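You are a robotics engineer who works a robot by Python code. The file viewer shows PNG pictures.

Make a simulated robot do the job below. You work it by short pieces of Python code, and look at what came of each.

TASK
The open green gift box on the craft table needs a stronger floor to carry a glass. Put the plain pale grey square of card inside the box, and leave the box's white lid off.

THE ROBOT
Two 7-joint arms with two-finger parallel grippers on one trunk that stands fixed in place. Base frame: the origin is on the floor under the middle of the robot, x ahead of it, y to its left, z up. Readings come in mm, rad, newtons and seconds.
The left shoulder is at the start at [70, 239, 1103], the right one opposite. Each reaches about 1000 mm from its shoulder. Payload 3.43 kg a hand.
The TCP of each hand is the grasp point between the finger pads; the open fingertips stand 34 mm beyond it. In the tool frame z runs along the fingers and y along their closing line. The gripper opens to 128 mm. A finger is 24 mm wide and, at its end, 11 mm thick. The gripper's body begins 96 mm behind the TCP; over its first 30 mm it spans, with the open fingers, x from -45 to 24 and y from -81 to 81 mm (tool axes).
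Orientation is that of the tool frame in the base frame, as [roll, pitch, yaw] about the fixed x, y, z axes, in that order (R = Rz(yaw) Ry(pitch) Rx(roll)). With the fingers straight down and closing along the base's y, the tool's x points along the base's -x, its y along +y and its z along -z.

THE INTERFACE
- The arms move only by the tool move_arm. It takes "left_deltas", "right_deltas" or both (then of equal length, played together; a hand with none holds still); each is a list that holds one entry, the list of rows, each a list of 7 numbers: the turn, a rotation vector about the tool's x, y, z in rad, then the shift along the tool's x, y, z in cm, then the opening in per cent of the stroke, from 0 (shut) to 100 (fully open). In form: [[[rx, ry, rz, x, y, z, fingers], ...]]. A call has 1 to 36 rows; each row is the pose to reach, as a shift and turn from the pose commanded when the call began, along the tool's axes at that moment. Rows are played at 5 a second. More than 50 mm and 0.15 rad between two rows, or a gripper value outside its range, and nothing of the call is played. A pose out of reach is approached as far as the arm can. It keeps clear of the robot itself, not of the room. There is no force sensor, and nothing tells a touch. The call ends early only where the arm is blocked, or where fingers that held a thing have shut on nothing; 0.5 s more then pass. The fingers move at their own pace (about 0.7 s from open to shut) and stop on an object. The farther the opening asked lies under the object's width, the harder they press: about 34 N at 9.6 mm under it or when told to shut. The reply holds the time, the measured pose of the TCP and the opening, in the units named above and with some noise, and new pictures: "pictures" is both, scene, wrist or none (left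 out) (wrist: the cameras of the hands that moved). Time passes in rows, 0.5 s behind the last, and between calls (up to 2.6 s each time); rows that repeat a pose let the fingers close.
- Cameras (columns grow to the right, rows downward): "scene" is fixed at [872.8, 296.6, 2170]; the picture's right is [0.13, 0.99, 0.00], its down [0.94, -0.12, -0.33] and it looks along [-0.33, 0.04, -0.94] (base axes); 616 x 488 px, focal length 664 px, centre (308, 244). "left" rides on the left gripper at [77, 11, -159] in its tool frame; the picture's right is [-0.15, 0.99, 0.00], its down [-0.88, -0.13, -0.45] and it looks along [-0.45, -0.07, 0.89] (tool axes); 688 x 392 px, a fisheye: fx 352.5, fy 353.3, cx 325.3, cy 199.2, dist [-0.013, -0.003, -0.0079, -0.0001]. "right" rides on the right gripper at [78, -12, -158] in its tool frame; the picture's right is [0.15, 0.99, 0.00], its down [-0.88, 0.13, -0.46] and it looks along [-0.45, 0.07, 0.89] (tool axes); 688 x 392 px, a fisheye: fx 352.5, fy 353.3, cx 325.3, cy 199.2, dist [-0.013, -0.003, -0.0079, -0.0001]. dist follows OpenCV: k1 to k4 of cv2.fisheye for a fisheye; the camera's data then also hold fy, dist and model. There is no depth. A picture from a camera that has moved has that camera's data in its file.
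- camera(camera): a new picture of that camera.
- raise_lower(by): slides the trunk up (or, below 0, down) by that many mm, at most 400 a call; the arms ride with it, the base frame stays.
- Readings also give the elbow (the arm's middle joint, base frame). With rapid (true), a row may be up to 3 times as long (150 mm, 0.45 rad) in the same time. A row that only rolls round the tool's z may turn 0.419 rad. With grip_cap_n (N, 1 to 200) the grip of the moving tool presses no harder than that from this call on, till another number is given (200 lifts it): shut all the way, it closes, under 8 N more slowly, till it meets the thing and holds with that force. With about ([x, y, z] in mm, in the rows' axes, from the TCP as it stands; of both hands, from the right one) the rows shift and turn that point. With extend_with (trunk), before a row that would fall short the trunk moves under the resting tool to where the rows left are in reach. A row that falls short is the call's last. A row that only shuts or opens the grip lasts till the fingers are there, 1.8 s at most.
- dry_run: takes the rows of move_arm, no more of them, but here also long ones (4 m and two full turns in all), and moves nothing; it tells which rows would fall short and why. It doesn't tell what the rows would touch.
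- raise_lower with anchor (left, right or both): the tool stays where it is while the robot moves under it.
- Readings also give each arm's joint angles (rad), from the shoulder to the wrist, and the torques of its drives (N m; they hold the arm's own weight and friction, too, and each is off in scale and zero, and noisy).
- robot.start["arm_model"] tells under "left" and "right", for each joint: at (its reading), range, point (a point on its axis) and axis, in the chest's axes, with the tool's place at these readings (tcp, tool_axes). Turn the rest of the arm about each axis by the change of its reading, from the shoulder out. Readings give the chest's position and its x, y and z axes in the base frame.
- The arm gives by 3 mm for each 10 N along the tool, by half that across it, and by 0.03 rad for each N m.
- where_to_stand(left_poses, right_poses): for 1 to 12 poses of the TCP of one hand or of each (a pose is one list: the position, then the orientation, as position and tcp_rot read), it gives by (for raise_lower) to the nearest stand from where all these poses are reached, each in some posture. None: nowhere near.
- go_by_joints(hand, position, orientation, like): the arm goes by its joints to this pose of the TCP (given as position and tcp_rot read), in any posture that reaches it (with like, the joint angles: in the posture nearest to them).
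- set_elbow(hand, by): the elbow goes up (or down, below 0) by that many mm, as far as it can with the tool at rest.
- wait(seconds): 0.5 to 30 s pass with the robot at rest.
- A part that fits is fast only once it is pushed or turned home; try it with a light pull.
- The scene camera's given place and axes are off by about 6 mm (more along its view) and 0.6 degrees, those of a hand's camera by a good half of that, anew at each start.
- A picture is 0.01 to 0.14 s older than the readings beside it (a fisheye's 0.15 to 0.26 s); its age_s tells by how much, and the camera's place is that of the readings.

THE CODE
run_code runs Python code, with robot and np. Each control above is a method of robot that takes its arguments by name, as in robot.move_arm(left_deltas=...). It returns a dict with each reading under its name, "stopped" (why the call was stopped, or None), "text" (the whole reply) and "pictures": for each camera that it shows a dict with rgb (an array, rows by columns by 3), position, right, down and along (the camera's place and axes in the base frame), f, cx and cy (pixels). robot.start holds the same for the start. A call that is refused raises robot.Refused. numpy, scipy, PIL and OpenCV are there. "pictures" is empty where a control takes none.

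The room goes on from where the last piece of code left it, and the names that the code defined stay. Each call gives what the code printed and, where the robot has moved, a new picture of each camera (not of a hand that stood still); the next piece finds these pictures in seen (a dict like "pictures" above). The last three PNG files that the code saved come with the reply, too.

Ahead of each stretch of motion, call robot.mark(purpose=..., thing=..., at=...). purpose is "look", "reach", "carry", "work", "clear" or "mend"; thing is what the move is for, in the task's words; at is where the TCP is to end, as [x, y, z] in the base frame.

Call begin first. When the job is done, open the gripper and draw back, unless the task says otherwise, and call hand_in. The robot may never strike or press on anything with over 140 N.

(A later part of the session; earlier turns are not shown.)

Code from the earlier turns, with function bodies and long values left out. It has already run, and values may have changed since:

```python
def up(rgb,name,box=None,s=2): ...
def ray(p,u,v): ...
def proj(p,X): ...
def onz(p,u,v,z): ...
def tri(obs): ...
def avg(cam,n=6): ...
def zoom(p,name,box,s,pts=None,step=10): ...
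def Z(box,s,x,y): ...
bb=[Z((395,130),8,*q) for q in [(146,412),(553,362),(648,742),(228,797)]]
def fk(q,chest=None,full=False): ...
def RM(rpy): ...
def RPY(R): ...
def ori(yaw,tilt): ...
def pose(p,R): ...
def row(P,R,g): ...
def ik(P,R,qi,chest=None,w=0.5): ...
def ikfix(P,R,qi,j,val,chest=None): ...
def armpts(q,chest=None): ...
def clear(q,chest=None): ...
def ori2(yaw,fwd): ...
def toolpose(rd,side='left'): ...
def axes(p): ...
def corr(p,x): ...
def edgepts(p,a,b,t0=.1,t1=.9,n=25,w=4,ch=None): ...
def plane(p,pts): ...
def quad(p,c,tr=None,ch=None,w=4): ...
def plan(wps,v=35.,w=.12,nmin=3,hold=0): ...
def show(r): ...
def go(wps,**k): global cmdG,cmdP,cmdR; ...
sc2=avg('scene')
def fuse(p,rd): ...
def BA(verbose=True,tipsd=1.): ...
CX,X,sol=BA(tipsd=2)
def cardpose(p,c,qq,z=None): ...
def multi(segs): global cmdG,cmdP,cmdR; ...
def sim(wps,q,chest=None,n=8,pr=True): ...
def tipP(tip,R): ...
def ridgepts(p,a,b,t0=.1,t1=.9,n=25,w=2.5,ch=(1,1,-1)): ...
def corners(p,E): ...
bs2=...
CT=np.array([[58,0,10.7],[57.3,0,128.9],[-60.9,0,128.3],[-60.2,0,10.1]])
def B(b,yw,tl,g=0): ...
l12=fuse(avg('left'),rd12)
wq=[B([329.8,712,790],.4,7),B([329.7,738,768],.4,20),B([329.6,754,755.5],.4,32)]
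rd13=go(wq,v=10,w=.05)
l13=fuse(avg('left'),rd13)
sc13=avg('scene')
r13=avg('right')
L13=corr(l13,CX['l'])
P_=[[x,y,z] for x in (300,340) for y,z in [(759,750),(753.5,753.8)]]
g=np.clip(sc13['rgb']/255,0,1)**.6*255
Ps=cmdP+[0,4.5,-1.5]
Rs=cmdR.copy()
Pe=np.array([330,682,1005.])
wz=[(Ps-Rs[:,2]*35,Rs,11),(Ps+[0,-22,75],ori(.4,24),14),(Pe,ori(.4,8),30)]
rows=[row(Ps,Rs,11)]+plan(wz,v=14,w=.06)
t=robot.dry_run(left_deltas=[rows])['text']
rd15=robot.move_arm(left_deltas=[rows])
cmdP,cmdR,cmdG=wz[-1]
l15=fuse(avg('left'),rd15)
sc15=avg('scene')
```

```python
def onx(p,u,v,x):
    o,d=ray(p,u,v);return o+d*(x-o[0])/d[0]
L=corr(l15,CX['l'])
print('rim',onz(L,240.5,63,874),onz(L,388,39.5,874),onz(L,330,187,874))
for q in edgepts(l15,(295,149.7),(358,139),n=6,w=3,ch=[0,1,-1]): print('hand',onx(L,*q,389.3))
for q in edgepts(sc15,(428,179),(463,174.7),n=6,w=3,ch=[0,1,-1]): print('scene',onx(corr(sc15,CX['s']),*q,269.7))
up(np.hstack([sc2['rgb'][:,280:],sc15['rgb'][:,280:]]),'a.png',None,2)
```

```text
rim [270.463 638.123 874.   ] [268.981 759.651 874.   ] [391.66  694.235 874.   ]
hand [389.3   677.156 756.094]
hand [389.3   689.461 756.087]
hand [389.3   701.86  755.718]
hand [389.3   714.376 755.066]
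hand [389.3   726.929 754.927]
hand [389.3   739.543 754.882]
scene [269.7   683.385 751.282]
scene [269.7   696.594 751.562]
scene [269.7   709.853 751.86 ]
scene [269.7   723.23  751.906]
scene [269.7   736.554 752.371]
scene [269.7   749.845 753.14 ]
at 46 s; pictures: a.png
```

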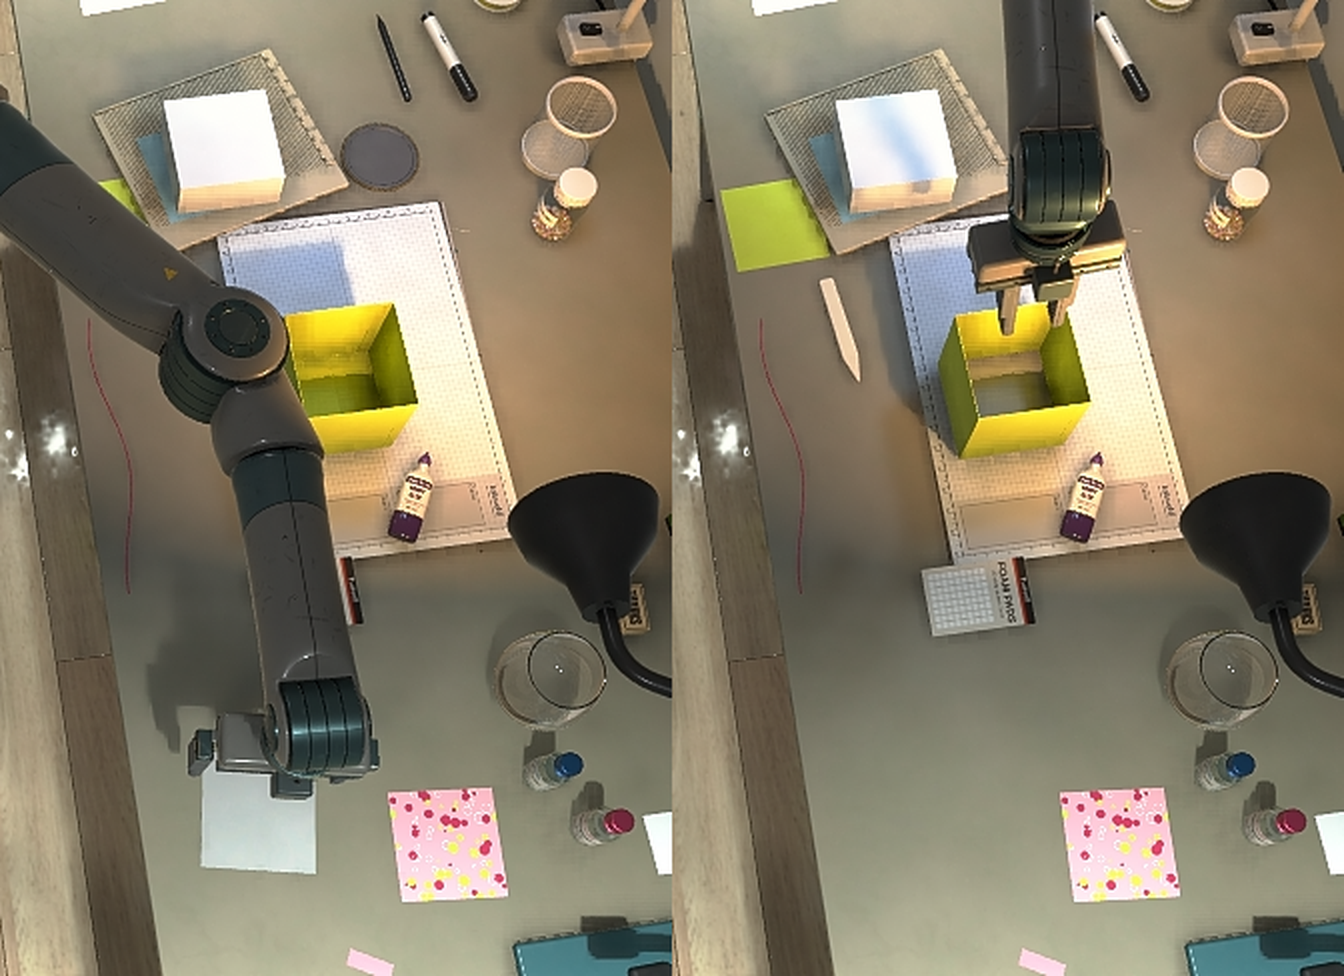

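```python
robot.mark(purpose='clear',thing='open green gift box',at=[360,570,1030])
rd16=go([([360,570,1030],ori(.4,5),100)],v=25)
sc16=avg('scene');zoom(sc16,'a.png',(380,110,520,250),7,np.r_[bs2,bb])
```

```text
6 rows
stopped None t 47.8 P [ 357.4  571.  1028.6] err [-2.6  1.  -1.4] rot err [-0.001  0.001 -0.001] gap 127.6 
 q [1.665, 1.721, -1.702, 2.182, 1.456, -1.585, 0.468] 
 tau [5.06, -2.15, 10.4, -1.99, 0.29, -0.02, -0.23] elbow [39.9, 667.1, 1274.0] chest [5.2, 2.8, 1282.5]
at 48 s; pictures: scene, left, a.png
```

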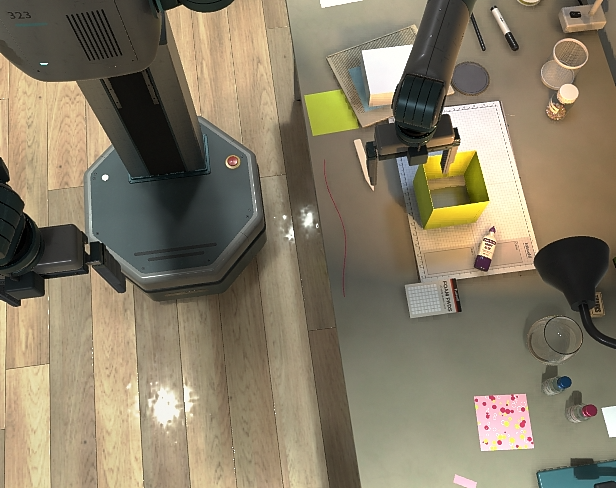

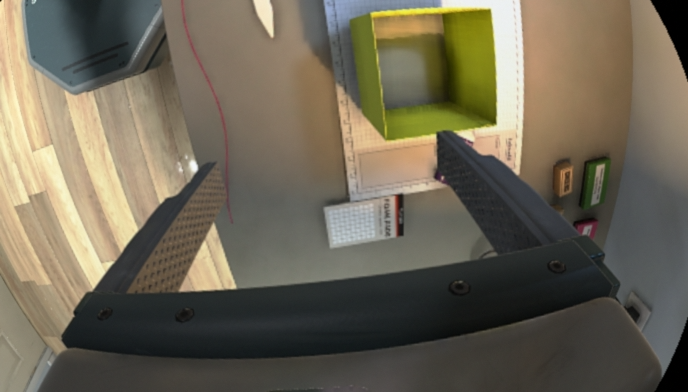

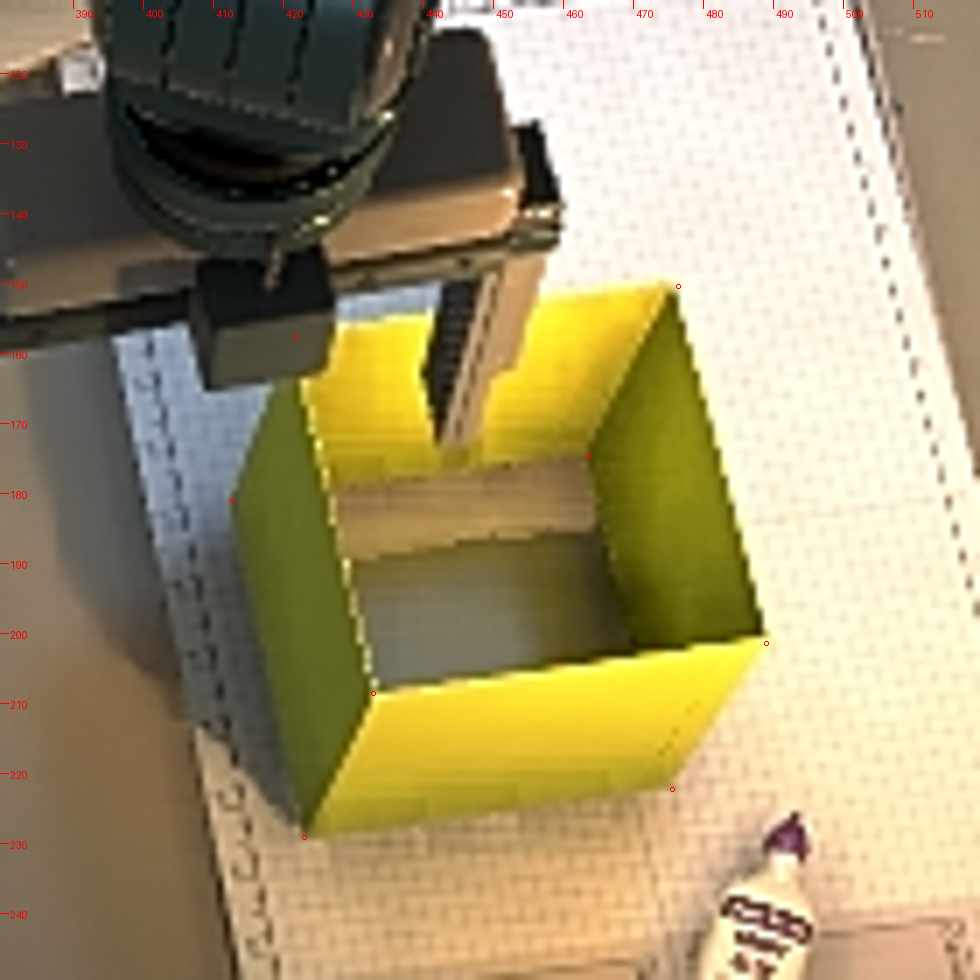

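Request:
hand_in()

```text
Handed in.
```

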